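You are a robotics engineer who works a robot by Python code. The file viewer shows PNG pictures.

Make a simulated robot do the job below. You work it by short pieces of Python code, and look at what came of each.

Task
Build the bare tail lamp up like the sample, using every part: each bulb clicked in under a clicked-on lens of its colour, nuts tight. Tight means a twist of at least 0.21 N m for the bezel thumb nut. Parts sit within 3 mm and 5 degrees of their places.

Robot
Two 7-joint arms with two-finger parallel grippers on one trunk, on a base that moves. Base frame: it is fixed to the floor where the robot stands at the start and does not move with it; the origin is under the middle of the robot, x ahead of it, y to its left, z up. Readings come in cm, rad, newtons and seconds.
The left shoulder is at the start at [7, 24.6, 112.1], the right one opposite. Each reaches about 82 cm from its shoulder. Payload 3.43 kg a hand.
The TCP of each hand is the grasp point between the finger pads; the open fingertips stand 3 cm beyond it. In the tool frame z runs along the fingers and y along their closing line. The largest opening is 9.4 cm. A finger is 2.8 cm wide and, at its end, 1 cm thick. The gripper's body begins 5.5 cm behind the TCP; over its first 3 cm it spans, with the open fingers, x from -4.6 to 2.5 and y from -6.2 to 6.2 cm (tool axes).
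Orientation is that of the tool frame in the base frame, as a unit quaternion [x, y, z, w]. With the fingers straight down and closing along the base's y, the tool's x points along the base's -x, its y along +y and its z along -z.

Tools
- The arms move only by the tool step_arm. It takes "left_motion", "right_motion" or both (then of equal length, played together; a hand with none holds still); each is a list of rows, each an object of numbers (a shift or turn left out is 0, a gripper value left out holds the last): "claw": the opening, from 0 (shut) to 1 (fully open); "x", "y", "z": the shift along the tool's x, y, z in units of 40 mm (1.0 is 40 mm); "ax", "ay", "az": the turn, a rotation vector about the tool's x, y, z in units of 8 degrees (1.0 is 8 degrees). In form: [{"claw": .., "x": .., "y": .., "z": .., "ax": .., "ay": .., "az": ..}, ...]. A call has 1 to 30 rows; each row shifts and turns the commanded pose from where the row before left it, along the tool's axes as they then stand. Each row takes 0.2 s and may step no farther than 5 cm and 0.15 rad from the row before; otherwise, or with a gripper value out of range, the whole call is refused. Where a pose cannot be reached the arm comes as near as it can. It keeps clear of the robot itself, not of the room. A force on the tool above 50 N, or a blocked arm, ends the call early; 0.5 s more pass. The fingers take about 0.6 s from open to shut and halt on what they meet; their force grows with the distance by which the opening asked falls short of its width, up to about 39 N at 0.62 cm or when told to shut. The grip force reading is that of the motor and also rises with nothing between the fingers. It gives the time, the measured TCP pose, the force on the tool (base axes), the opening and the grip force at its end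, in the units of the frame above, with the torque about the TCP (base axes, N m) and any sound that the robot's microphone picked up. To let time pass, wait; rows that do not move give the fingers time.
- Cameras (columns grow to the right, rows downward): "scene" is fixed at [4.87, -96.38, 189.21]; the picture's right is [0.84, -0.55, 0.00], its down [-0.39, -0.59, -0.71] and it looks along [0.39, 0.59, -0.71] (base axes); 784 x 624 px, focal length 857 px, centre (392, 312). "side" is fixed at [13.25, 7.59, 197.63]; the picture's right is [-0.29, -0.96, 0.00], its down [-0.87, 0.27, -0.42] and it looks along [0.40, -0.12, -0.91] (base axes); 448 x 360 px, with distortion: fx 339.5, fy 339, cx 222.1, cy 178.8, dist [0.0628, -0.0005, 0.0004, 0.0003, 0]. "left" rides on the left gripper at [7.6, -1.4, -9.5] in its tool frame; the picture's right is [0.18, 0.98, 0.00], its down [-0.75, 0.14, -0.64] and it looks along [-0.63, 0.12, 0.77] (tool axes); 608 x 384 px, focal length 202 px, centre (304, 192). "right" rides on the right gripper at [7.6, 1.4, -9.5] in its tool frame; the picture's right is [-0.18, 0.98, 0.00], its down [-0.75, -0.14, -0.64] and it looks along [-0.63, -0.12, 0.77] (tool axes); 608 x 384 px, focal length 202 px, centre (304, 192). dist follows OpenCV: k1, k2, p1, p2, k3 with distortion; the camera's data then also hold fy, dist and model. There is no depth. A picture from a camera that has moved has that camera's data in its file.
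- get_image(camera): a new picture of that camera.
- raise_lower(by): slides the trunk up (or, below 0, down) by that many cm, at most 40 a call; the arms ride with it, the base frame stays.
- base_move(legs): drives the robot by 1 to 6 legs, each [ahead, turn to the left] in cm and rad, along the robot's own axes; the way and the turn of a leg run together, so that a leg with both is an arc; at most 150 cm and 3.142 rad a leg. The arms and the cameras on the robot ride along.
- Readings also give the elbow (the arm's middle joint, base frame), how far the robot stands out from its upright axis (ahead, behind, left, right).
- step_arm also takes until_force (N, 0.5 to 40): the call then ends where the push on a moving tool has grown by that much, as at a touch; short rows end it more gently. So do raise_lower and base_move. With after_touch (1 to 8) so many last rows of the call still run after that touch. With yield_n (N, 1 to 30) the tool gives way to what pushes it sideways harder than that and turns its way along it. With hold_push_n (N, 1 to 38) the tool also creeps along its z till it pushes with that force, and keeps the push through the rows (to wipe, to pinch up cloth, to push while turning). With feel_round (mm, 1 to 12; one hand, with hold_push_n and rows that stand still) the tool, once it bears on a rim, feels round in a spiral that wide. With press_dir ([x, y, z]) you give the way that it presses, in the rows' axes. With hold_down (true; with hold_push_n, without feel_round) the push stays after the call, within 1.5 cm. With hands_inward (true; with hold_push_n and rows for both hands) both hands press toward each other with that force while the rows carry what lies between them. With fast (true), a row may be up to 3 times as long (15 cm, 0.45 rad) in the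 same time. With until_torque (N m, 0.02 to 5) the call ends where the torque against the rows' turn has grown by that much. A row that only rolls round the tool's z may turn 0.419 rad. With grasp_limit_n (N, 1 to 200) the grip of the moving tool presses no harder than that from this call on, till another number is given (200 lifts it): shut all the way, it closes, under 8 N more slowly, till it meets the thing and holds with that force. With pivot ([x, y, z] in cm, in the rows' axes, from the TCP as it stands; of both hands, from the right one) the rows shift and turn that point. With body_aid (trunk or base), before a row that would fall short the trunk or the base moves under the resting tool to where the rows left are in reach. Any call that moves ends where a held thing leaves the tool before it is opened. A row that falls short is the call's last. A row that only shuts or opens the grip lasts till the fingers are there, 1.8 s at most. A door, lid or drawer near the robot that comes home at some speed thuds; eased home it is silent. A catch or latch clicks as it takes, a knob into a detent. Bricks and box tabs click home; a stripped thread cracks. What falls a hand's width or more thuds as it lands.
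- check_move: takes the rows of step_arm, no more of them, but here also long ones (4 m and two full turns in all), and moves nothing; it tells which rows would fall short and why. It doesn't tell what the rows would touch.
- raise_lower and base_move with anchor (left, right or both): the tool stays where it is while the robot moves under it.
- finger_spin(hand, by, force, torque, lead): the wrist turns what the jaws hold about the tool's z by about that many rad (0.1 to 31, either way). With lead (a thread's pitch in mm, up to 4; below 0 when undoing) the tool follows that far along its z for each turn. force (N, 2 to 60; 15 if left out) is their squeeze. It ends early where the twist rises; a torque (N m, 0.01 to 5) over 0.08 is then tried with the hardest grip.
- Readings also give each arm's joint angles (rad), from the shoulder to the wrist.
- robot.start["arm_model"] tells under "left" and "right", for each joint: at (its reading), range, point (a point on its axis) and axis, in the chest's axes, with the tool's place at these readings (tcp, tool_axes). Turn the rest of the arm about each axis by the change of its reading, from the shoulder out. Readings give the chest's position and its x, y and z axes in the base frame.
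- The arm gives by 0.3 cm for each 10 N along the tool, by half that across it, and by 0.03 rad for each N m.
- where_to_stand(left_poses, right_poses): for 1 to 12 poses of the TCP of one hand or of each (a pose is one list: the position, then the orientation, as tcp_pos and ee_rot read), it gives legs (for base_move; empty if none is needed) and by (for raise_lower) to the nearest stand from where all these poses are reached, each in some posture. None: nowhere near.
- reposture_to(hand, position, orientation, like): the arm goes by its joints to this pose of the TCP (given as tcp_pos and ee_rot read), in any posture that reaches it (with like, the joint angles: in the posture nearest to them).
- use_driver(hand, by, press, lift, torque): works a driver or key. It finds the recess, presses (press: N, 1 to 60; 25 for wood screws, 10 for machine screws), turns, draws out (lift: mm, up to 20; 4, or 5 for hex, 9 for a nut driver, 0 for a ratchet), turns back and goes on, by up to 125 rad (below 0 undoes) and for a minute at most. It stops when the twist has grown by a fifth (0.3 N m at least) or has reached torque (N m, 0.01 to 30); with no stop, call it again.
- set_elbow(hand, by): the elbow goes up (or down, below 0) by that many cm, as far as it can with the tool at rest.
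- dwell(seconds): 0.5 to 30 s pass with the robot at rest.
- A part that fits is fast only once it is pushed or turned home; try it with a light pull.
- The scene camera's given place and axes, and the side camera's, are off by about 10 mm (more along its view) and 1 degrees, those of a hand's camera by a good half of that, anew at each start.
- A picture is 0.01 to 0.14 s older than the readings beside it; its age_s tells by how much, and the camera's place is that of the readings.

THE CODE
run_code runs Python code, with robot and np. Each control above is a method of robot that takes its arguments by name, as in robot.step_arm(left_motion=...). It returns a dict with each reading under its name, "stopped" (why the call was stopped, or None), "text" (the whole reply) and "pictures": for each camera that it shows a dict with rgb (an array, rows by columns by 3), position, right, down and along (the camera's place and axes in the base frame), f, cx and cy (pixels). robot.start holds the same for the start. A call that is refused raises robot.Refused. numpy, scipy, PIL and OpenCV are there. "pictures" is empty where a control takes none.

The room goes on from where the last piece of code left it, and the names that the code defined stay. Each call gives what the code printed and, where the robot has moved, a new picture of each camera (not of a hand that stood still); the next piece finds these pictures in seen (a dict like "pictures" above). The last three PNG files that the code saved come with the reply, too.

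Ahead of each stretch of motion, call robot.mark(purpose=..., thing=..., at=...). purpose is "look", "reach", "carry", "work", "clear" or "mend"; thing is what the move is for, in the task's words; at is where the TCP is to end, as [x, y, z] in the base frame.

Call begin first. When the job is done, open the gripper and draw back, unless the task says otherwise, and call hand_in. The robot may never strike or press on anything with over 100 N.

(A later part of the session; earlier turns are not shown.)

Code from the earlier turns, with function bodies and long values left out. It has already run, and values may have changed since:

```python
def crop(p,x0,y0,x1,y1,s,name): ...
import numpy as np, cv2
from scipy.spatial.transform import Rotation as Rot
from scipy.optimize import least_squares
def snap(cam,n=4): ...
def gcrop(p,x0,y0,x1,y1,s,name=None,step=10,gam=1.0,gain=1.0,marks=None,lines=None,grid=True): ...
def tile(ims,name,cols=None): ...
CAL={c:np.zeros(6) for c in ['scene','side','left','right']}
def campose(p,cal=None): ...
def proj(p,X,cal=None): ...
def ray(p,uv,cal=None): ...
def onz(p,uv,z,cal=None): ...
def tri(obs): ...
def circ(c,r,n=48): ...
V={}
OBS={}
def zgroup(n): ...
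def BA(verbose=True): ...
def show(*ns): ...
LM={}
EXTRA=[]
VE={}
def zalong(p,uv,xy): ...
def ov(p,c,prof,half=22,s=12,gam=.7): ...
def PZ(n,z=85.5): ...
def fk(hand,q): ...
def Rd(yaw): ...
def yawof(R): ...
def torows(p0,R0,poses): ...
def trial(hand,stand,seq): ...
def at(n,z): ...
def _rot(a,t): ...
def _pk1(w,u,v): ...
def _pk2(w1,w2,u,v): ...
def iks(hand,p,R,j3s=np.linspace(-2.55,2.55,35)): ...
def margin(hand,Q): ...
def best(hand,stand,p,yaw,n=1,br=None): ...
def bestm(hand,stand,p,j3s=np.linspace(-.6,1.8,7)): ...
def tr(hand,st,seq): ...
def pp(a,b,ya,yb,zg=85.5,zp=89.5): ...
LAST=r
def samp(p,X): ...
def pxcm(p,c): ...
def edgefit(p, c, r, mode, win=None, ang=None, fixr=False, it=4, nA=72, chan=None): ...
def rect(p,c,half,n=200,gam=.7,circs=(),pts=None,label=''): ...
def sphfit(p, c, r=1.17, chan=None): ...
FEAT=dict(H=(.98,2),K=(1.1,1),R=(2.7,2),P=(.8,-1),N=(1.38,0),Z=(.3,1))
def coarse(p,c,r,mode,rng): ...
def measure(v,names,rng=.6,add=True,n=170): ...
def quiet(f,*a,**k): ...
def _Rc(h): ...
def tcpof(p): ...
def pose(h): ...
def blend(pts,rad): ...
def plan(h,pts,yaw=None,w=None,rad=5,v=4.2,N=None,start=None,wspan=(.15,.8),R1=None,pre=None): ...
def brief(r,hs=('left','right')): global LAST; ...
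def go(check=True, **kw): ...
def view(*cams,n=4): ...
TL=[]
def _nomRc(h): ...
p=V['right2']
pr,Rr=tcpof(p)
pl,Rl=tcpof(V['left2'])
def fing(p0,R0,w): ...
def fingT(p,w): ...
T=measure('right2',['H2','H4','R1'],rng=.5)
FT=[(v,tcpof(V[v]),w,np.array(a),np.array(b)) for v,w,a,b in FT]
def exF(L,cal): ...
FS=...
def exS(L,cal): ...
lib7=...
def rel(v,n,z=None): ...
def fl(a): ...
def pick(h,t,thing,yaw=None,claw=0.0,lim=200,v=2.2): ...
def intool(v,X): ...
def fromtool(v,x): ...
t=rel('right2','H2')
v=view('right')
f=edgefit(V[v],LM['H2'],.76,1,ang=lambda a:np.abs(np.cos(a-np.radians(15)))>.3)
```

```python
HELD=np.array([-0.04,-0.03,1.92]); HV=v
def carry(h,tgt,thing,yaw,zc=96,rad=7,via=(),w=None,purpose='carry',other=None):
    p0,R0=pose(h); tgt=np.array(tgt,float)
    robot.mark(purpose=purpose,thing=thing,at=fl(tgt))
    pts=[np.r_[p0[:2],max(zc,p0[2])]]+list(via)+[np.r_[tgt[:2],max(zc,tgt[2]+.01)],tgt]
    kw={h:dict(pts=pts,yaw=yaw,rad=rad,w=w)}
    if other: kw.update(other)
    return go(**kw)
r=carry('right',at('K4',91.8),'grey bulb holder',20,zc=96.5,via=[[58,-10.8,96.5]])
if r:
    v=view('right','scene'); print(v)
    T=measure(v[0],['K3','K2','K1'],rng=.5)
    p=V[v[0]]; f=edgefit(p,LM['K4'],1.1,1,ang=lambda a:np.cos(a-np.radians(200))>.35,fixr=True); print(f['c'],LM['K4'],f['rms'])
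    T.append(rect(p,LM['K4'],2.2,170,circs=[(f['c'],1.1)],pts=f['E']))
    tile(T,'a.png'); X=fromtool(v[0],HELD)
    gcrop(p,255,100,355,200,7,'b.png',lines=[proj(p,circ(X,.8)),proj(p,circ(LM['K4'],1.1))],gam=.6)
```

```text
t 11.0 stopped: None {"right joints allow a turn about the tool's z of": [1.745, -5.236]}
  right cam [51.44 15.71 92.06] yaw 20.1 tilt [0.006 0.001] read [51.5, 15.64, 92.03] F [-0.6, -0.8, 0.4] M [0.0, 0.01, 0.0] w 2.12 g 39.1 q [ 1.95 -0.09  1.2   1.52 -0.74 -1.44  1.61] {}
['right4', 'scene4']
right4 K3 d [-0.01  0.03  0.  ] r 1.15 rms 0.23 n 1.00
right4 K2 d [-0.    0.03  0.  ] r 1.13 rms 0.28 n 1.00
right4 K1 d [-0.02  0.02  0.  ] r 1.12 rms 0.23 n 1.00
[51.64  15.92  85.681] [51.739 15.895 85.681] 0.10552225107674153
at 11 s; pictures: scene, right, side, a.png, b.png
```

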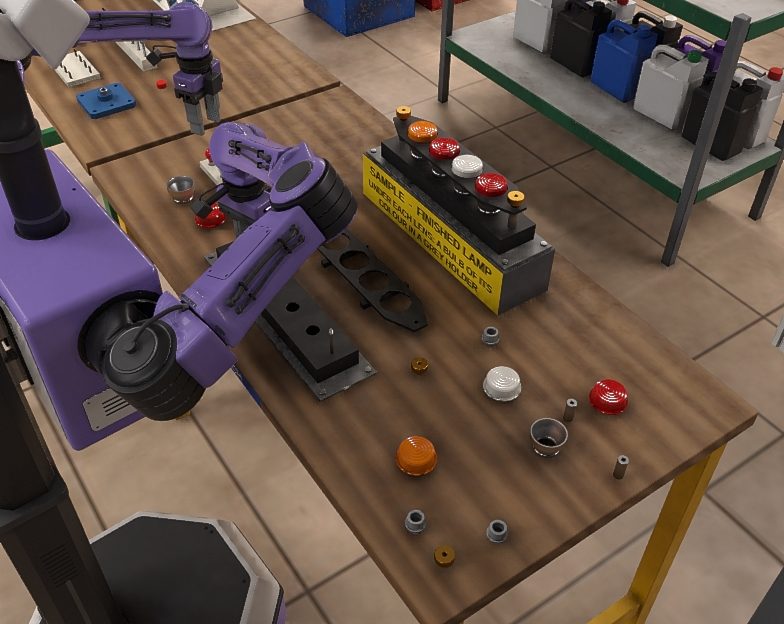

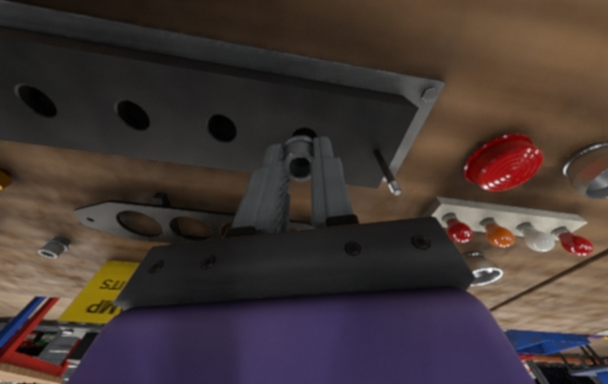

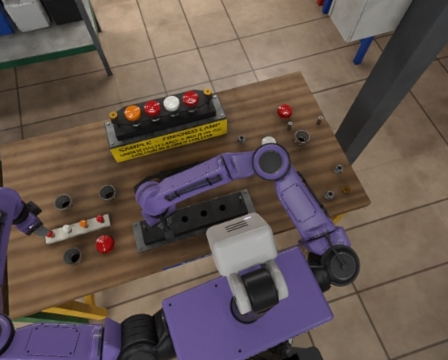

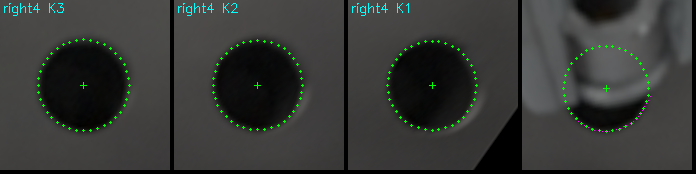

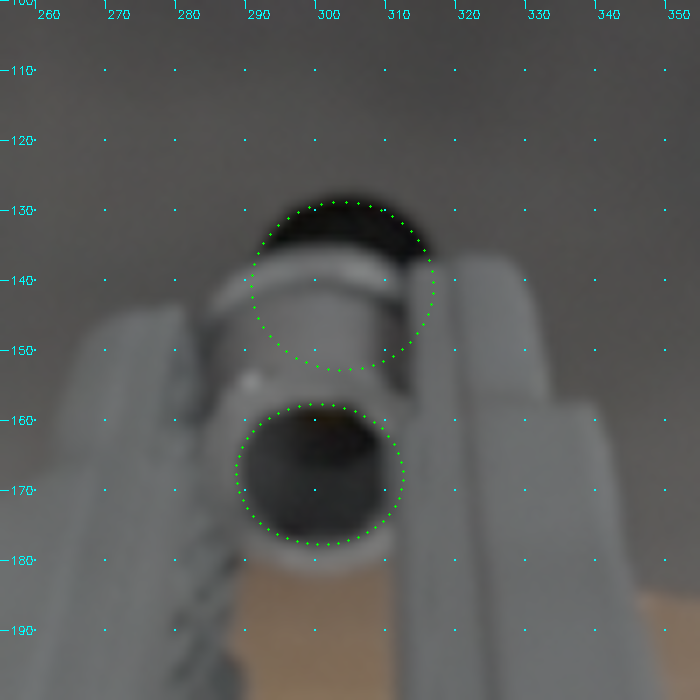

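```python
def insert(h,v,tgt,held,zend,thing,uf=8,zal=None,step=.5,yaw=None,**kw):
    # tgt: xy of the seat as seen in view v; held: the part's lower end in the tool frame
    p0,R0=tcpof(V[v]); y=yawof(R0) if yaw is None else yaw; R1=Rd(y)
    xy=(np.r_[tgt[:2],0]-R1@np.r_[held[:2],0])[:2]
    zal=p0[2]-.6 if zal is None else zal
    robot.mark(purpose='carry',thing=thing,at=fl(np.r_[xy,zend]))
    n=max(1,int(np.ceil((zal-zend)/step)))
    W=[(np.r_[xy,z],R1) for z in np.linspace(zal,zend,n+1)]
    print('shift',(xy-p0[:2]).round(2))
    return brief(robot.step_arm(**{h+'_motion':torows(p0,R0,W)},until_force=uf,**kw),(h,))
r=insert('right','right4',np.array([51.72,15.92]),HELD,88.9,'grey bulb holder',uf=7,step=.4)
print(r['text'][:300])
v=view('right'); gcrop(V[v],255,100,355,200,6,'b.png',gam=.6,lines=[proj(V[v],circ(LM['K4'],1.1))])
```

```text
shift [0.23 0.23]
t 12.9 stopped: stopped in row 7 (right hand): the force on the tool changed by as much as was asked; the commanded pose now lies on the row's line, as far along as the tool got {"right joints allow a turn about the tool's z of": [1.745, -5.061], 'stopped in row 7 (right hand)': "the force on the tool changed by as much as was asked; the commanded pose now lies on the row's line, as far along as the tool got"}
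  right cam [51.71 16.01 90.34] yaw 20.1 tilt [ 0.004 -0.004] read [51.78, 16.08, 90.13] F [-2.2, -1.9, 1.1] M [-0.08, 0.05, 0.0] w 2.12 g 38.7 q [ 1.92 -0.12  1.17  1.49 -0.76 -1.4   1.59] {}
t: 12.9
left_tcp_pos: [59.75, 52.57, 96.1]
left_ee_rot: [0.499, 0.866, 0.004, 0.001]
left_force: [-0.1, 0.8, 0.6]
left_moment: [-0.03, 0.01, -0.02]
left_grip_width: 4.55
left_grip_force: 0.0
left_joint angles: [2.416, 1.119, 0.527, 1.485, -0.731, -1.621, -0.492]
left_elbow: [26.37, 51.74, 120.69]
ri
at 13 s; pictures: scene, right, side, b.png
```

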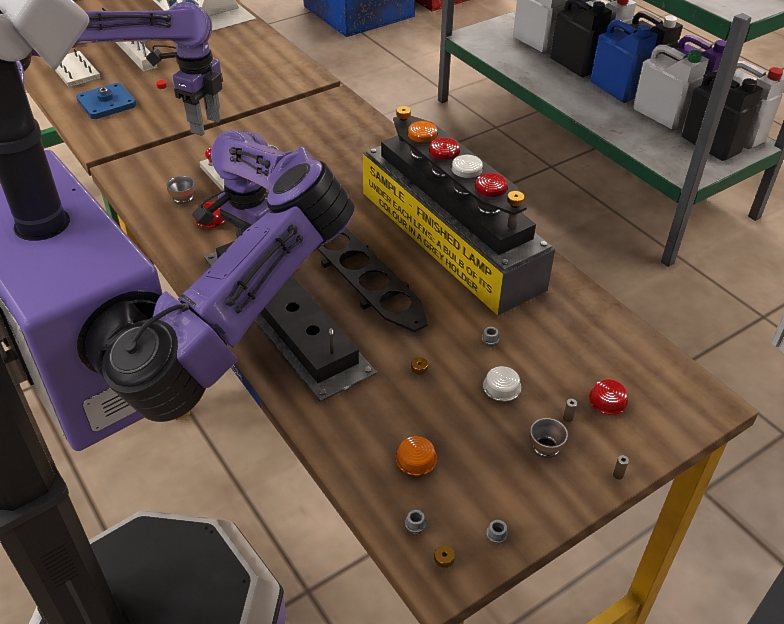

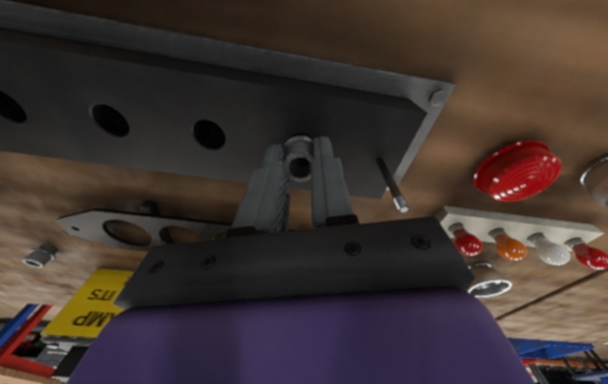

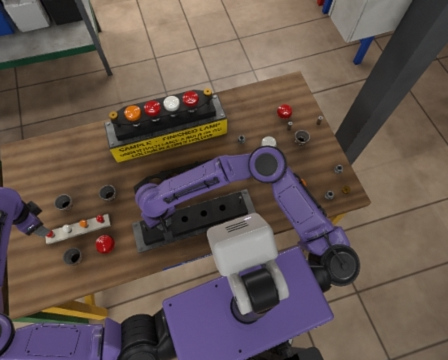

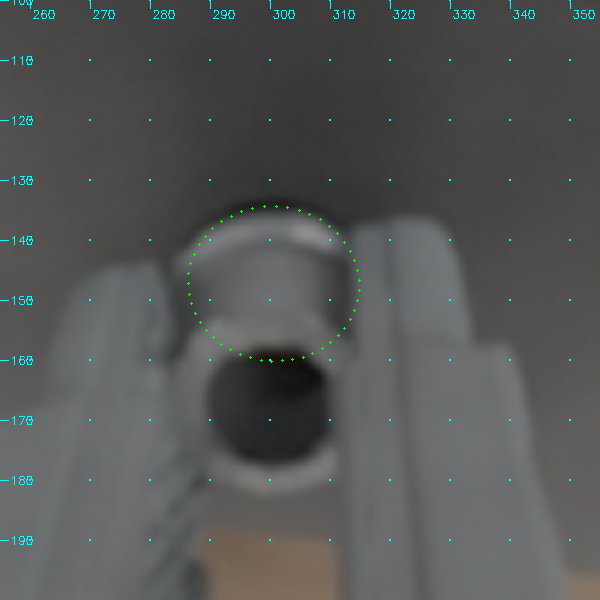

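```python
T=measure(v,['K3','K2'],rng=.4)
robot.mark(purpose='work',thing='grey bulb holder',at=[51.7,15.95,89.2])
r=brief(robot.step_arm(right_motion=[{'z':0.0}]*3,hold_push_n=18,feel_round=3),('right',))
v=view('right'); gcrop(V[v],255,100,355,200,6,'b.png',gam=.6,lines=[proj(V[v],circ(LM['K4'],1.5))])
T=measure(v,['K3','K2'],rng=.4)
```

```text
right5 K3 d [ 0.09 -0.07  0.  ] r 1.16 rms 0.27 n 1.00
right5 K2 d [ 0.08 -0.12  0.  ] r 1.14 rms 0.36 n 1.00
t 18.0 stopped: stopped in row 3 (right hand): it sank and bears again, or is held from two sides; the commanded pose is now the measured one {"right joints allow a turn about the tool's z of": [1.745, -5.061], 'the right tool went since the first touch': [-0.04, -0.07, -0.85], 'stopped in row 3 (right hand)': 'it sank and bears again, or is held from two sides; the commanded pose is now the measured one'}
  right cam [51.75 15.94 89.44] yaw 20.3 tilt [0.002 0.005] read [51.66, 15.92, 89.39] F [-1.4, -1.8, 2.4] M [-0.05, 0.01, 0.04] w 2.12 g 39.0 q [ 1.92 -0.12  1.14  1.5  -0.77 -1.36  1.57] {'right_mean force': [-2.15, -3.12, 8.15]}
right6 K3 d [ 0.14 -0.08  0.  ] r 1.17 rms 0.23 n 1.00
right6 K2 d [ 0.11 -0.1   0.  ] r 1.13 rms 0.26 n 0.97
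at 18 s; pictures: scene, right, side, b.png
```

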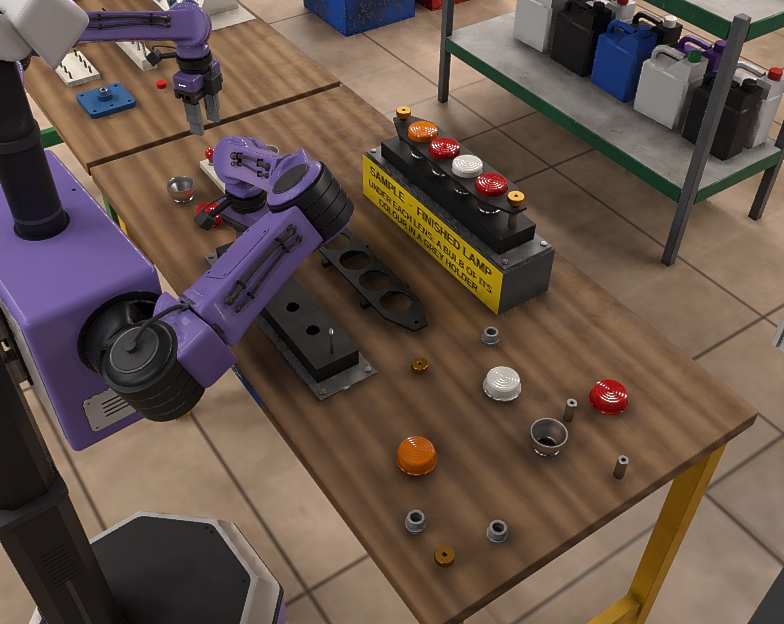

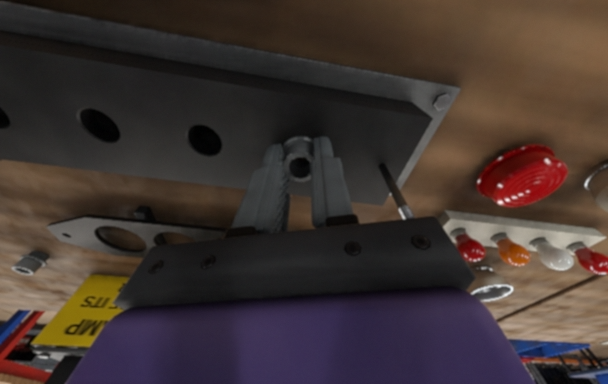

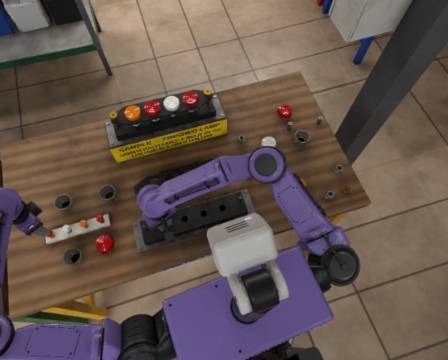

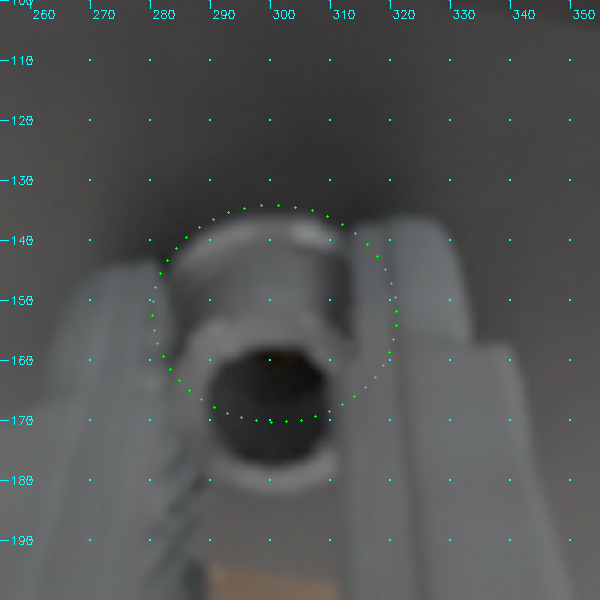

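```python
robot.mark(purpose='work',thing='grey bulb holder',at=[51.7,15.93,89.6])
r=brief(robot.step_arm(right_motion=[{'z':-0.26/4},{'z':0.0},{'z':0.0},{'z':0.0}]),('right',))
v=view('right'); T=measure(v,['K3','K2'],rng=.4)
```

```text
t 18.9 stopped: None {"right joints allow a turn about the tool's z of": [1.745, -5.061]}
  right cam [51.62 16.11 89.43] yaw 20.3 tilt [-0.001  0.004] read [51.81, 15.98, 89.55] F [-3.3, -1.3, -0.9] M [-0.06, 0.12, -0.01] w 2.12 g 38.6 q [ 1.92 -0.12  1.14  1.49 -0.76 -1.36  1.56] {'right_mean force': [-2.08, -2.08, -0.84]}
right7 K3 d [-0.12  0.19  0.  ] r 1.15 rms 0.21 n 1.00
right7 K2 d [-0.11  0.22  0.  ] r 1.14 rms 0.43 n 1.00
at 19 s; pictures: scene, side
```

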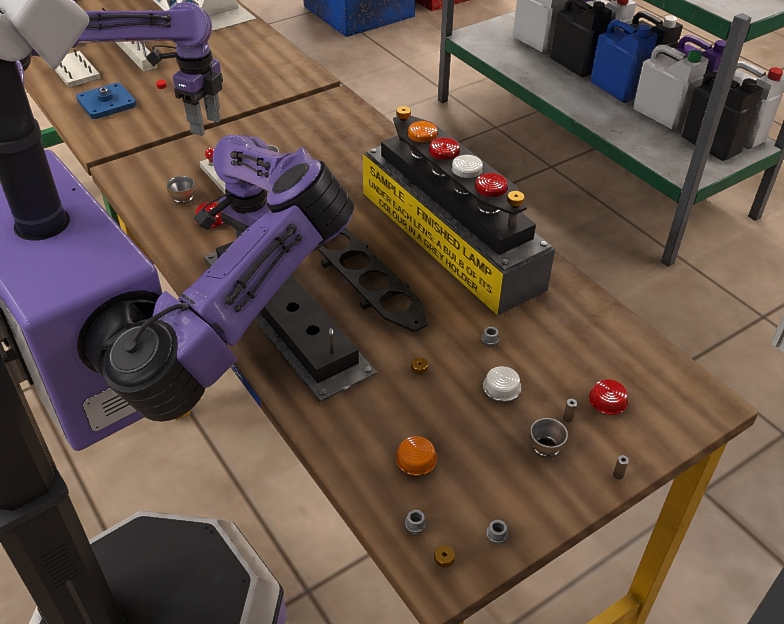

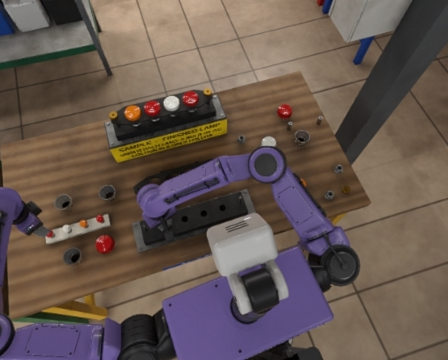

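```python
def flowmove(va,vb,z=81.85):
    a,b=V[va],V[vb]; ga=np.clip(a['rgb'].mean(-1),0,255).astype(np.uint8); gb=np.clip(b['rgb'].mean(-1)*a['rgb'].mean()/b['rgb'].mean(),0,255).astype(np.uint8)
    m=np.zeros_like(ga); m[5:205,5:-5]=255; m[125:,215:385]=0
    P=cv2.goodFeaturesToTrack(ga,60,.02,8,mask=m); Q,st,er=cv2.calcOpticalFlowPyrLK(ga,gb,P,None,winSize=(15,15),maxLevel=2)
    P=P[st[:,0]==1,0]+.5;Q=Q[st[:,0]==1,0]+.5; X=onz(a,P,84.0); C,R=campose(a)
    f=least_squares(lambda x:(proj(a,C+(X-C-x[:3])@Rot.from_rotvec(x[3:]).as_matrix())-Q).ravel(),np.zeros(6),loss='cauchy',f_scale=.2)
    return f.x.round(3),np.median(np.abs(f.fun)).round(2),len(P)
print(flowmove('right6','right7'),flowmove('right5','right6'))
for k in ('right5','right6','right7'): print(k,np.round(OBS[k]['K3'],2),np.round(OBS[k]['K2'],2))
tile([gcrop(V[k],265,120,335,190,7,gam=.55,gain=1.3) for k in('right3','right6','right7')],'a.png')
```

```text
(array([ 0.012,  0.005,  0.212, -0.004,  0.   , -0.   ]), np.float64(0.07), 22) (array([ 0.408, -0.256, -0.496,  0.008,  0.03 ,  0.005]), np.float64(0.46), 21)
right5 [209.45 135.62] [111.26 121.15]
right6 [204.76 141.42] [100.59 126.18]
right7 [206.05 140.14] [102.56 125.42]
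at 19 s; pictures: a.png
```

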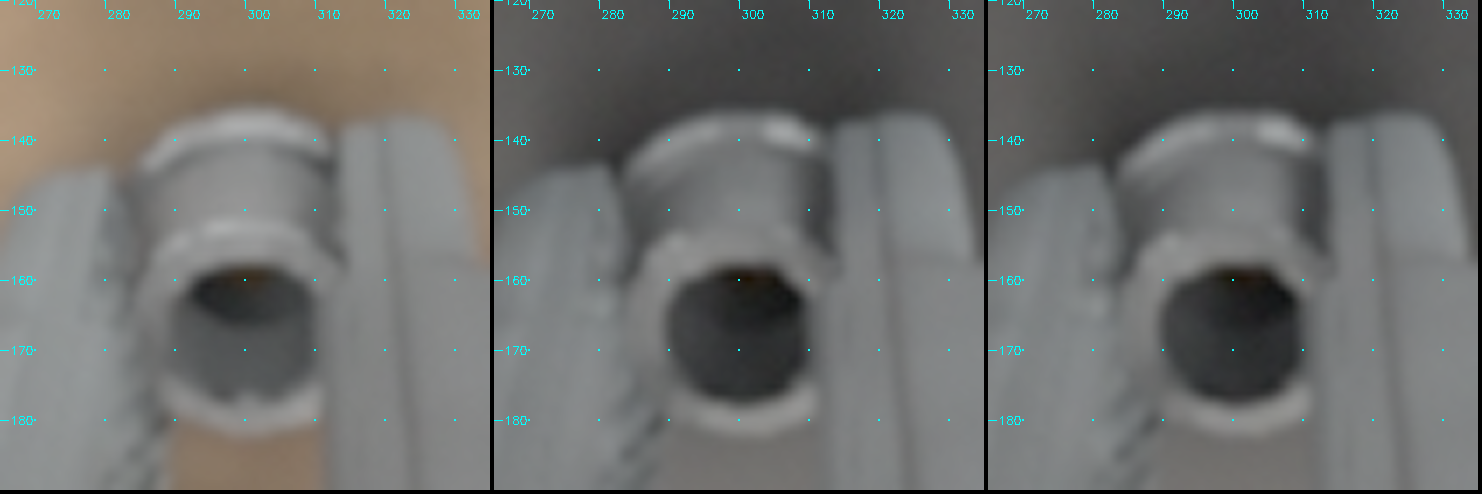

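```python
robot.mark(purpose='work',thing='grey bulb holder',at=[51.7,15.93,89.3])
rows=[{'y':-0.04/4,'x':0.06/4,'z':0.2/4}]+[{'z':0.0}]*7
r=brief(robot.step_arm(right_motion=rows,hold_push_n=32),('right',))
v=view('right'); T=measure(v,['K3','K2'],rng=.4)
for k in ('right5','right6','right7',v): print(k,np.round(OBS[k]['K3'],2),np.round(OBS[k]['K2'],2))
print(flowmove('right6',v))
PH=[(1.2,0),(1.5,-1.5),(1.5,-1.8),(1.1,-2.62)]
tile([gcrop(V[v],265,120,335,190,7,gam=.55,gain=1.3),ov(V['left0'],LM['H2'],PH,21,11.6),ov(V['right3'],LM['H4'],PH,49,5),ov(V['right4'],LM['H1'],PH,21,11.6)],'a.png',2)
```

```text
t 20.9 stopped: None {"right joints allow a turn about the tool's z of": [1.745, -5.061]}
  right cam [51.63 15.97 89.37] yaw 20.1 tilt [0.007 0.009] read [51.79, 15.97, 89.33] F [-1.3, -2.6, 30.3] M [-0.14, 0.09, 0.03] w 2.12 g 38.8 q [ 1.92 -0.13  1.13  1.49 -0.77 -1.35  1.56] {'right_mean force': [-1.04, -1.38, 28.51]}
right8 K3 d [-0.04  0.02  0.  ] r 1.17 rms 0.28 n 1.00
right8 K2 d [-0.08  0.02  0.  ] r 1.13 rms 0.25 n 0.99
right5 [209.45 135.62] [111.26 121.15]
right6 [204.76 141.42] [100.59 126.18]
right7 [206.05 140.14] [102.56 125.42]
right8 [205.07 141.51] [100.3  126.65]
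(array([-0.001, -0.079, -0.005,  0.003, -0.003, -0.002]), np.float64(0.12), 22)
at 21 s; pictures: scene, side, a.png
```

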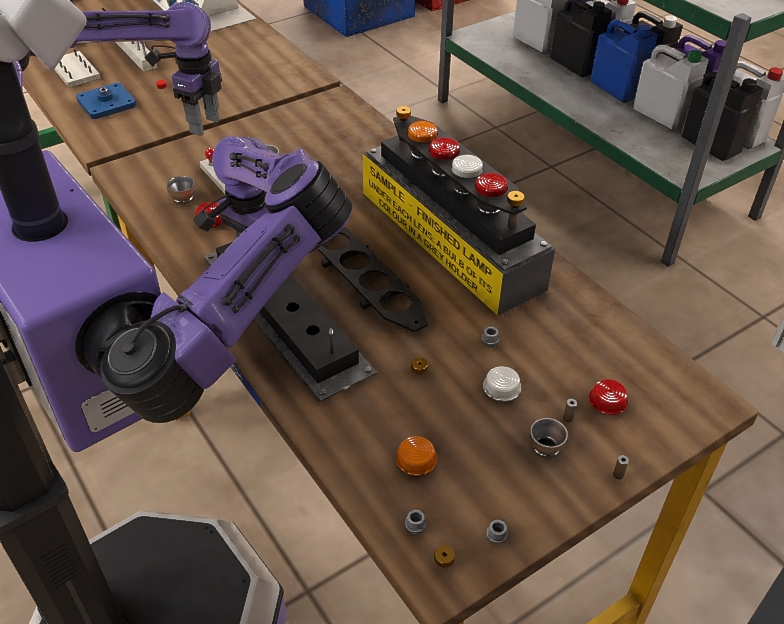

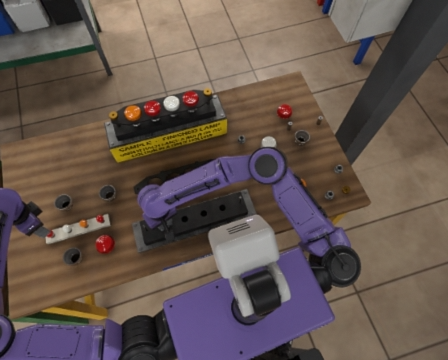

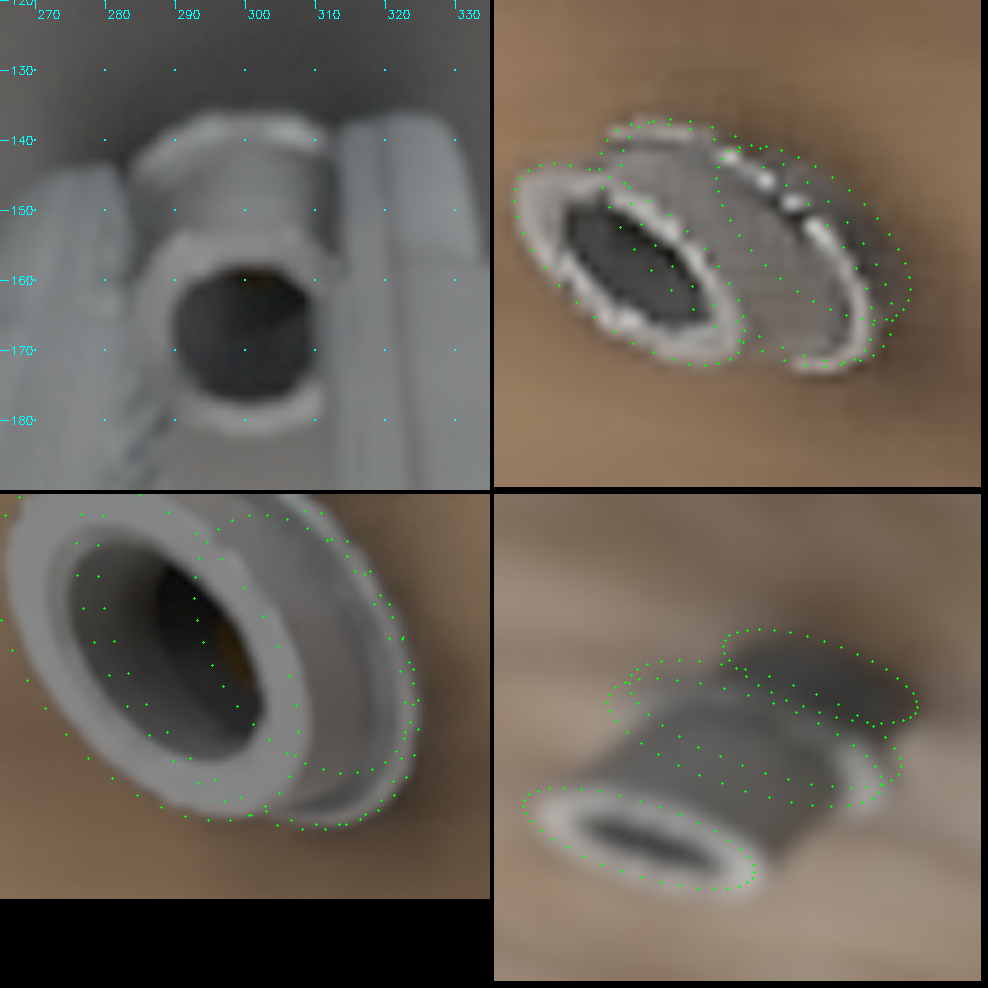

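```python
r=brief(robot.dwell(seconds=0.5),('right',))
ESIG=[.07,.07,.07,.0012,.0012,.0012]
for k in ('right3',): T=measure(k,['H4'],rng=.3)
BA(); show('H1','H3','H4','K1','K2','K3','K4')
for h,p,R,rd,q in TL: print(h,R.T@(rd-p),(Rot.from_quat(q)*Rot.from_matrix(R).inv()).as_rotvec())
```

```text
t 21.4 stopped: None {}
  right cam [51.63 15.97 89.37] yaw 20.1 tilt [0.006 0.009] read [51.79, 15.97, 89.33] F [-0.5, -1.1, 30.5] M [-0.14, 0.12, 0.0] w 2.12 g 39.2 q [ 1.92 -0.13  1.13  1.49 -0.77 -1.35  1.56] {'right_mean force': [-1.15, -2.25, 30.12]}
right3 H4 d [-0.06  0.16  0.  ] r 0.77 rms 0.14 n 1.00
side0 rms 0.20 [('LR2', [-0.2, -1.1])] 
right7 rms 0.12 [] [-0.124  0.081 -0.044 -0.    -0.001 -0.   ]
right8 rms 0.11 [] [-0.008  0.037  0.025 -0.     0.    -0.   ]
right3 rms 0.07 [] [-0.083  0.046 -0.025 -0.    -0.    -0.   ]
scene [ 1.025 -0.034  1.569] [ 0.99   0.533 -0.155] sd [0.228 0.278 0.207] [0.109 0.088 0.079]
side [-0.587  0.069  0.232] [ 0.074  0.251 -0.359] sd [0.376 0.491 0.166] [0.229 0.167 0.07 ]
left [-0.226  0.048 -0.504] [ 0.048 -0.642  0.861] sd [0.036 0.078 0.112] [0.128 0.074 0.072]
right [0.353 0.173 0.222] [-0.144 -0.503 -0.554] sd [0.034 0.064 0.109] [0.11  0.074 0.062]
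H1 [ 77.92 -20.21  84.4 ] [0.09 0.07 0.1 ]
H3 [ 46.44 -43.15  84.4 ] [0.08 0.06 0.1 ]
H4 [ 55.07 -50.7   84.4 ] [0.08 0.06 0.1 ]
K1 [52.05 -4.49 85.68] [0.06 0.05 0.1 ]
K2 [51.93  2.32 85.68] [0.06 0.04 0.1 ]
K3 [51.84  9.12 85.68] [0.06 0.04 0.1 ]
K4 [51.74 15.91 85.68] [0.07 0.06 0.1 ]
right [ 0.009 -0.09  -0.058] [ 0.001 -0.001 -0.001]
left [ 0.133  0.159 -0.174] [-0.001  0.    -0.003]
right [ 0.123 -0.049 -0.048] [-0.001  0.    -0.   ]
right [-0.031 -0.083  0.035] [-0.002 -0.001 -0.003]
right [-0.085  0.044  0.214] [ 0.002  0.003 -0.003]
right [0.097 0.009 0.052] [-0.     0.001  0.   ]
right [-0.13  -0.187 -0.124] [ 0.    -0.002 -0.003]
right [-0.15  -0.052  0.043] [ 0.001  0.    -0.001]
right [-0.15  -0.052  0.043] [ 0.001  0.    -0.001]
at 21 s; pictures: scene, side
```

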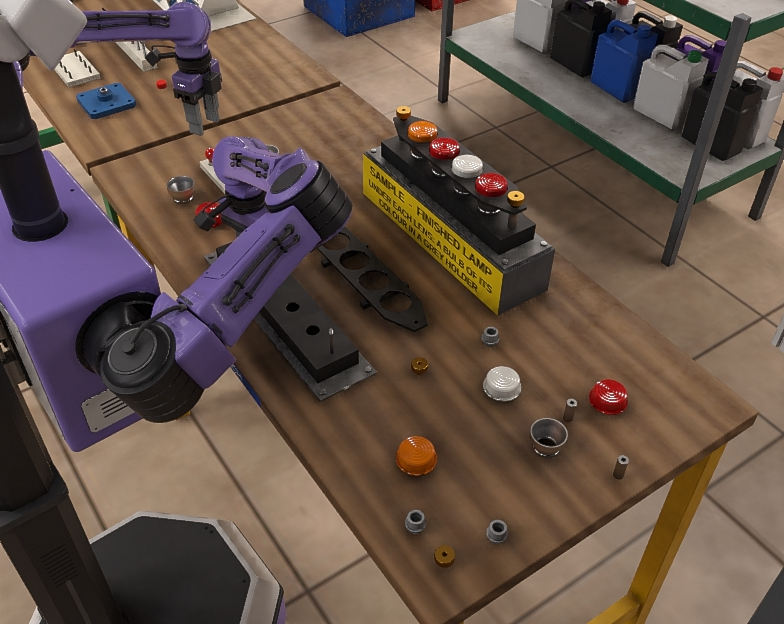

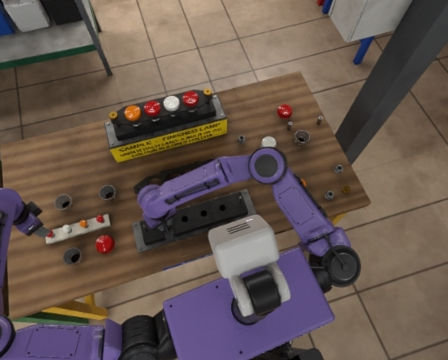

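```python
lib8=r'''
def pose(h):
    p=dict(robot.get_image(camera=h)['pictures'][h]); p['cam']=h; a,R=tcpof(p)
    b=np.array(LAST[h+'_tcp_pos']); Rb=Rot.from_quat(LAST[h+'_ee_rot'])
    if np.linalg.norm(a-b)>.6: return a,R
    return (a+b)/2,(Rot.from_rotvec((Rb*Rot.from_matrix(R).inv()).as_rotvec()/2)).as_matrix()@R
def brief(r,hs=('left','right')):
    global LAST
    LAST=r; skip=('text','pictures','t','stopped','robot x, y, heading','stands out','chest position','chest axes','trunk travel left (down, up)')
    print('t',r.get('t'),'stopped:',r['stopped'],{k:v for k,v in r.items() if k not in skip and not k.startswith(('left_','right_','stopped in')) and 'joints allow' not in k})
    for h in hs:
        p,R=pose(h); print(' ',h,p.round(2),'yaw %.1f tilt'%yawof(R),(R[:2,2]).round(4),'F',r[h+'_force'],'M',r[h+'_moment'],'w',r[h+'_grip_width'],'g',r[h+'_grip_force'],'q',np.round(r[h+'_joint angles'],1),{k:v for k,v in r.items() if k.startswith(h+'_') and k[len(h)+1:] not in('tcp_pos','ee_rot','force','moment','grip_width','grip_force','joint angles','elbow')})
    return r
def release(h,w,thing,unload=None):
    F=LAST[h+'_force'][2] if unload is None else unload
    robot.mark(purpose='clear',thing=thing,at=fl(pose(h)[0]))
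    rows=([{'z':-(F-2)*.028/4}] if F>4 else [])+[{'claw':w/9.4}]
    return brief(robot.step_arm(**{h+'_motion':rows}),(h,))
'''
open('lib8.py','w').write(lib8); exec(lib8)
r=release('right',4.4,'grey bulb holder',30)
v=view('right'); a=gcrop(V[v],255,110,355,200,6,gam=.55,gain=1.2,lines=[proj(V[v],circ(LM['K4']+[0,0,1.78],1.2)),proj(V[v],circ(LM['K4'],1.5))])
r=carry('right',at('H4',91),'grey bulb holder',10,zc=96,via=[[57,-10.8,96]],purpose='reach')
if r:
    v=view('right','scene'); T=measure(v[0],['H4','H3'],rng=.6)
    sc=V[v[1]]; PH=[(1.2,1.78),(1.5,.25),(1.5,0)]
    tile([a,ov(sc,LM['K4'],PH,15,18)]+T,'a.png',4)
```

```text
t 22.2 stopped: None {}
  right [51.8  16.13 88.98] yaw 20.2 tilt [0.001 0.001] F [-0.6, -0.6, 5.9] M [0.04, 0.15, 0.0] w 4.43 g 0.0 q [ 1.9 -0.1  1.1  1.5 -0.8 -1.4  1.6] {}
t 26.8 stopped: None {}
  right [ 55.13 -50.83  90.54] yaw 9.9 tilt [0.004 0.007] F [0.5, 0.5, -1.1] M [0.0, 0.02, 0.01] w 4.43 g 0.1 q [ 2.4  1.8  0.8  1.8 -1.  -2.1  0.6] {}
right10 H4 d [0.07 0.07 0.  ] r 0.77 rms 0.19 n 1.00
right10 H3 d [0.02 0.11 0.  ] r 0.78 rms 0.16 n 0.31
at 27 s; pictures: scene, right, side
```

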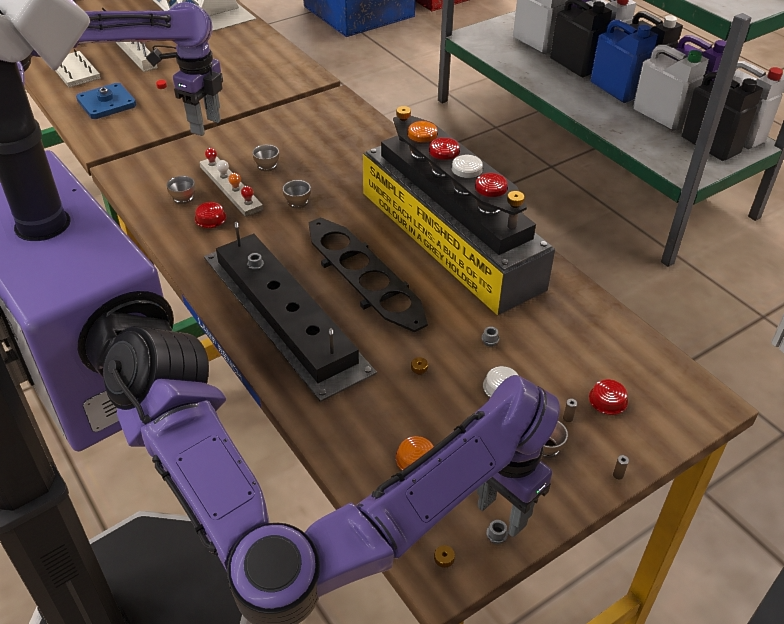

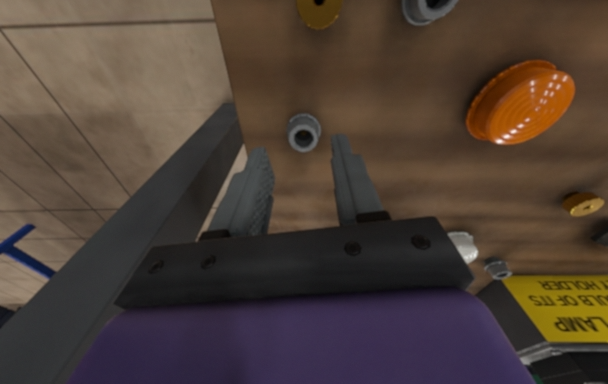

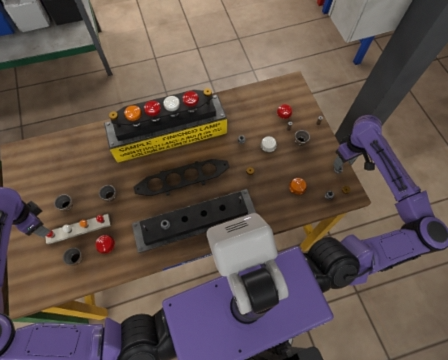

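View /workdir/runs/start0/a.png

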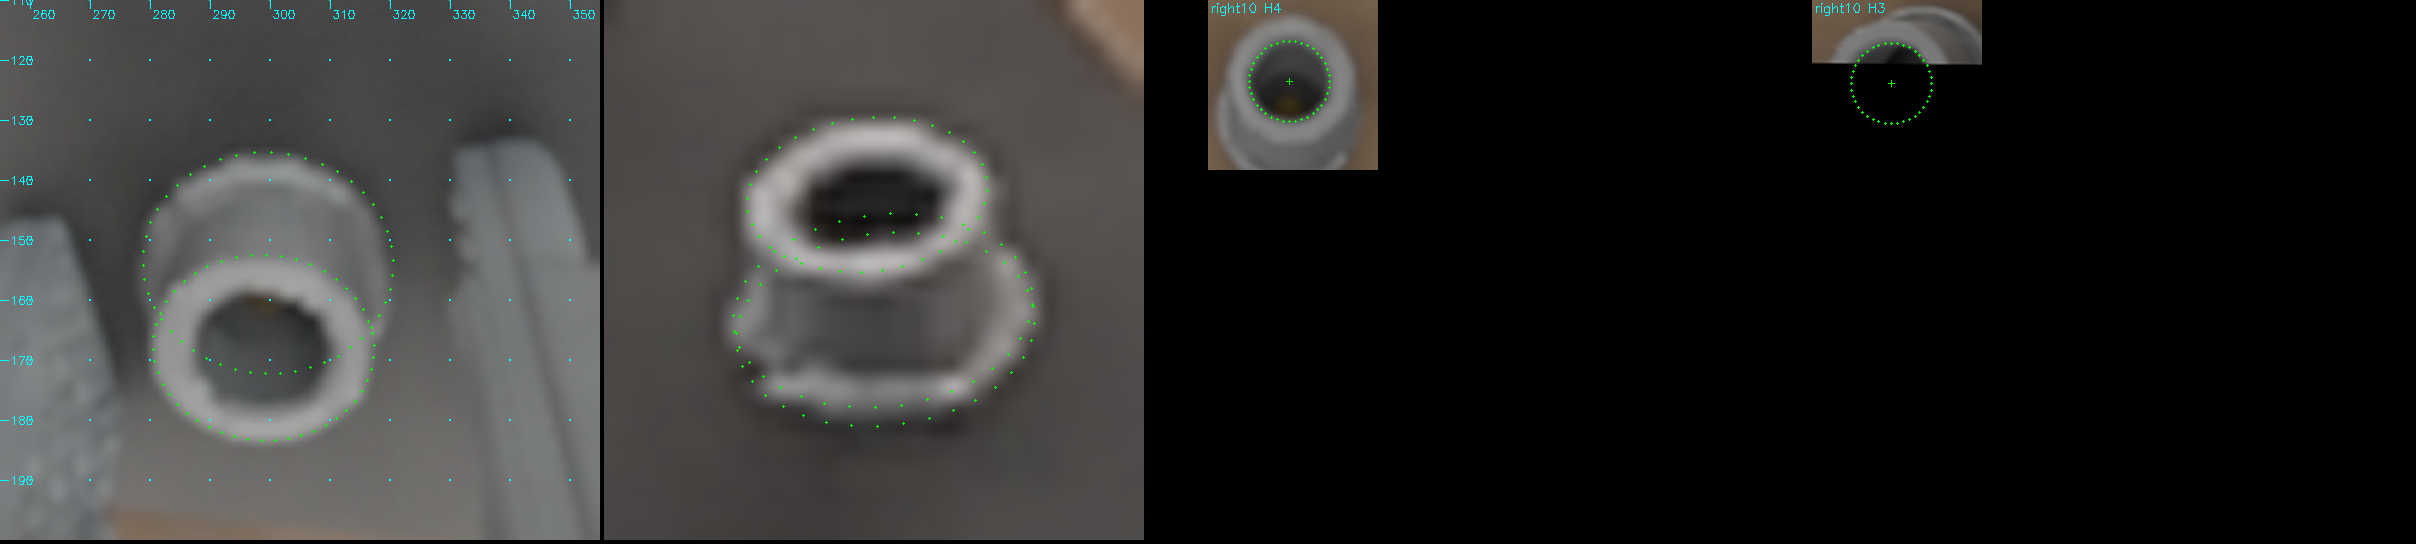

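```python
def tcpc(v):
    # TCP pose of view v with the fit's correction of that view's pose noise
    p=V[v]; p0,R0=tcpof(p); C0,Rc0=campose(p); C1,Rc1=campose(p,CAL[p['cam']]+VE.get(v,0)); dR=Rc1@Rc0.T
    return C1+dR@(p0-C0),dR@R0
OBS['right10'].pop('H3'); BA(0)
for k in ('right4','right5','right6','right7','right8'):
    p0,R0=tcpc(k); print(k,p0,R0[:2,2],'spigot',p0+R0@[HELD[0],HELD[1],4.5])
show('K4')
t=rel('right10','H4'); t=(t+LM['H4'])/2; t[2]=LM['H4'][2]+2.0
r=pick('right',t,'grey bulb holder')
def heldH(v,ztop):
    p=V[v]; p0,R0=tcpof(p); y=np.radians(yawof(R0)); c=p0+R0@[0,0,ztop]
    f=edgefit(p,c,.80,1,win=.3,ang=lambda a:np.abs(np.cos(a-y))>.55); x=R0.T@(f['c']-p0)
    print('held',x.round(3),'r %.2f rms %.2f'%(f['r'],f['rms']))
    return x,gcrop(p,270,125,330,190,6,lines=[proj(p,f['E'])],gam=.6,grid=False)
v=view('right'); zt=pose('right')[0][2]-LM['H4'][2]; x,im=heldH(v,zt); x0,im0=heldH('right3',1.95); tile([im0,im],'a.png')
```

```text
right4 [51.444 15.695 92.08 ] [0.006 0.001] spigot [51.518 15.685 87.58 ]
right5 [51.672 16.063 90.278] [ 0.003 -0.003] spigot [51.735 16.035 85.778]
right6 [51.672 15.998 89.385] [0.002 0.005] spigot [51.728 16.006 84.886]
right7 [51.683 15.987 89.518] [-0.001  0.003] spigot [51.727 15.988 85.018]
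right8 [51.679 15.967 89.382] [0.007 0.009] spigot [51.757 15.992 84.882]
K4 [51.74 15.91 85.67] [0.07 0.06 0.1 ]
t 29.0 stopped: None {}
  right [ 55.17 -50.73  86.23] yaw 10.1 tilt [-0.004  0.   ] F [-0.1, 0.1, -0.7] M [0.04, -0.01, -0.01] w 2.82 g 38.7 q [ 2.4  1.8  0.7  1.8 -1.2 -1.9  0.6] {'right_mean force': [0.09, -0.16, 0.2]}
held [-0.098 -0.045  1.824] r 0.78 rms 0.21
held [-0.052 -0.052  1.95 ] r 0.82 rms 0.18
at 29 s; pictures: scene, right, side, a.png
```

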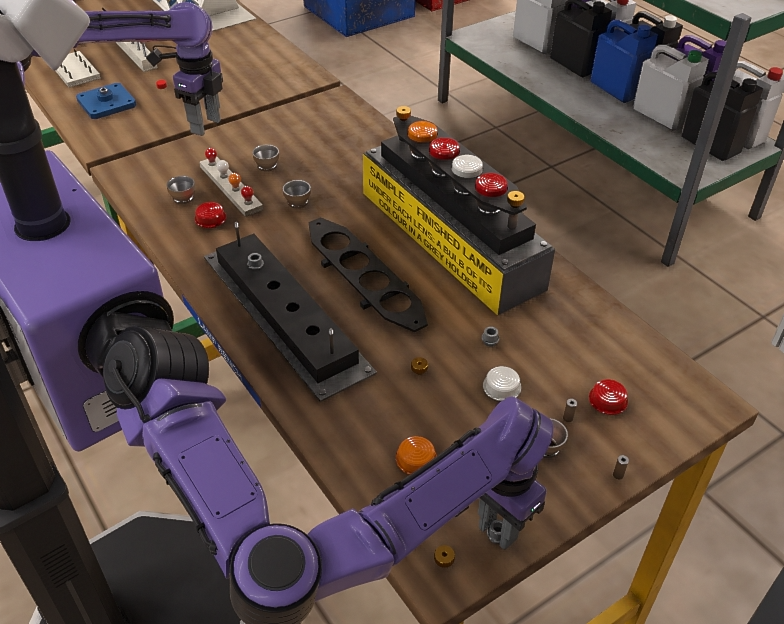

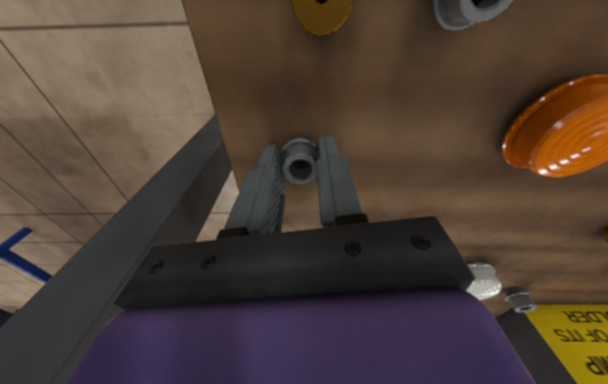

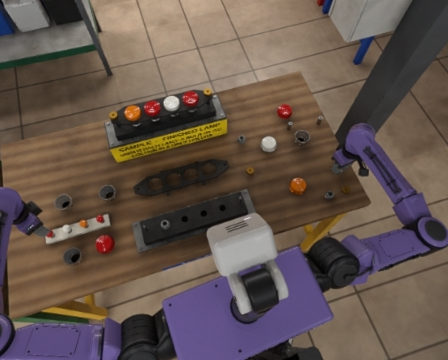

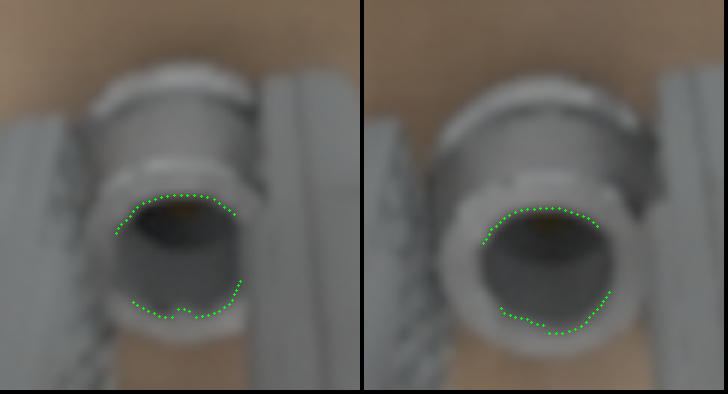

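```python
robot.mark(purpose='mend',thing='grey bulb holder',at=[55.15,-50.73,86.65])
r=brief(robot.step_arm(right_motion=[{'claw':3.6/9.4},{'z':-0.42/4,'x':-0.05/4},{'z':0.0},{'claw':0.0}]),('right',))
v=view('right'); zt=pose('right')[0][2]-LM['H4'][2]; x,im=heldH(v,zt); tile([im0,im],'a.png')
```

```text
t 30.6 stopped: None {}
  right [ 55.03 -50.72  86.79] yaw 10.1 tilt [-0.004 -0.   ] F [0.0, -0.2, 0.1] M [-0.01, 0.01, -0.02] w 2.21 g 38.7 q [ 2.4  1.8  0.7  1.8 -1.2 -1.9  0.6] {'right_mean force': [0.21, -0.02, -0.08]}
held [-0.222 -0.079  2.384] r 0.84 rms 0.15
at 31 s; pictures: scene, right, side, a.png
```

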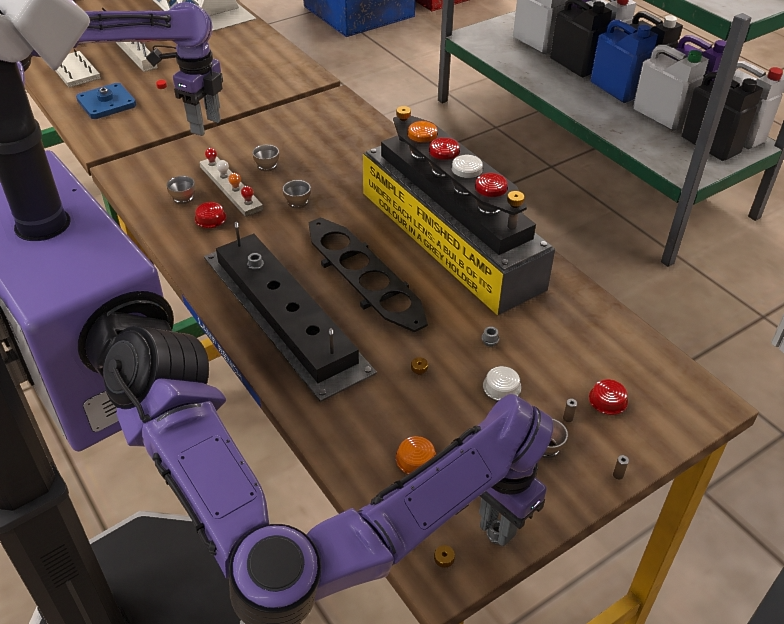

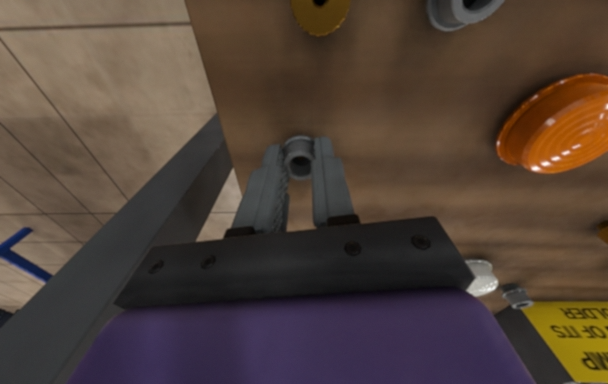

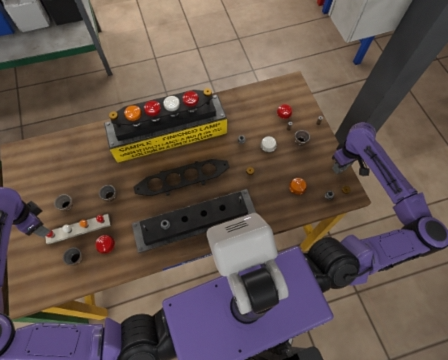

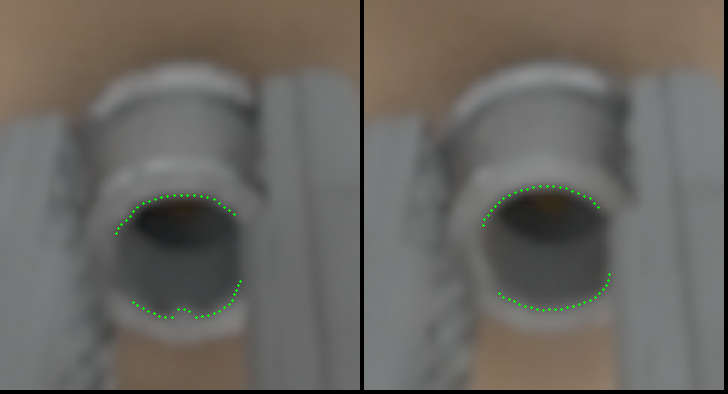

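```python
HELD=np.array([-0.18,-0.06,2.32])
r=carry('right',np.array(at('K3',92.2))-Rd(18)@[HELD[0],HELD[1],0],'grey bulb holder',18,zc=96.5,via=[[56.5,-10.8,96.5]])
def pnp(v,names=None):
    p=V[v]; names=names or [n for n in OBS[v]]; X=np.array([LM[n] for n in names]); U=np.array([OBS[v][n] for n in names])
    p0,R0=tcpof(p); b=np.array(LAST[p['cam']+'_tcp_pos']); Rc=campose(p)[1]; e0=np.r_[Rc.T@(b-p0)/2,0,0,0]
    f=least_squares(lambda e:np.r_[((proj(p,X,CAL[p['cam']]+e)-U)/.25).ravel(),(e-e0)/np.array([.055]*3+[.0012]*3)],e0)
    VE[v]=f.x; print('pnp',f.x.round(3),'res',np.abs(f.fun[:-6]*.25).max().round(2)); return tcpc(v)
if r:
    v=view('right'); T=measure(v,['K2','K1'],rng=.5)
    LM['T4']=LM['K4']+[0,0,1.78]; FEAT['T']=(.76,1); T+=measure(v,['T4'],rng=.4)
    p=V[v]; f=edgefit(p,LM['K3'],1.16,1,ang=lambda a:np.cos(a-np.radians(200))>.45,fixr=True,win=.3); print(f['c'],LM['K3'],f['rms'])
    T.append(rect(p,LM['K3'],2.2,170,circs=[(f['c'],1.16)],pts=f['E'])); x,im=heldH(v,HELD[2])
    print(pnp(v,['K1','K2'])); tile(T,'a.png')
```

```text
t 34.8 stopped: None {}
  right [51.73  9.11 91.9 ] yaw 17.8 tilt [-0.003 -0.002] F [0.1, -0.1, -0.1] M [0.03, -0.03, 0.01] w 2.2 g 39.0 q [ 2.   0.1  1.1  1.8 -0.8 -1.4  1.6] {}
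right13 K2 d [ 0.07 -0.01  0.  ] r 1.15 rms 0.18 n 1.00
right13 K1 d [ 0.07 -0.04  0.  ] r 1.13 rms 0.22 n 1.00
right13 T4 d [ 0.   -0.06  0.  ] r 0.76 rms 0.32 n 1.00
[51.896  9.125 85.672] [51.847  9.123 85.672] 0.1587094937685489
held [-0.182 -0.078  2.319] r 0.82 rms 0.17
pnp [-0.016 -0.071  0.038  0.    -0.    -0.   ] res 0.02
(array([51.717,  9.092, 91.901]), array([[-0.952, -0.307, -0.003],
       [-0.307,  0.952, -0.002],
       [ 0.003, -0.001, -1.   ]]))
at 35 s; pictures: scene, right, side, a.png
```

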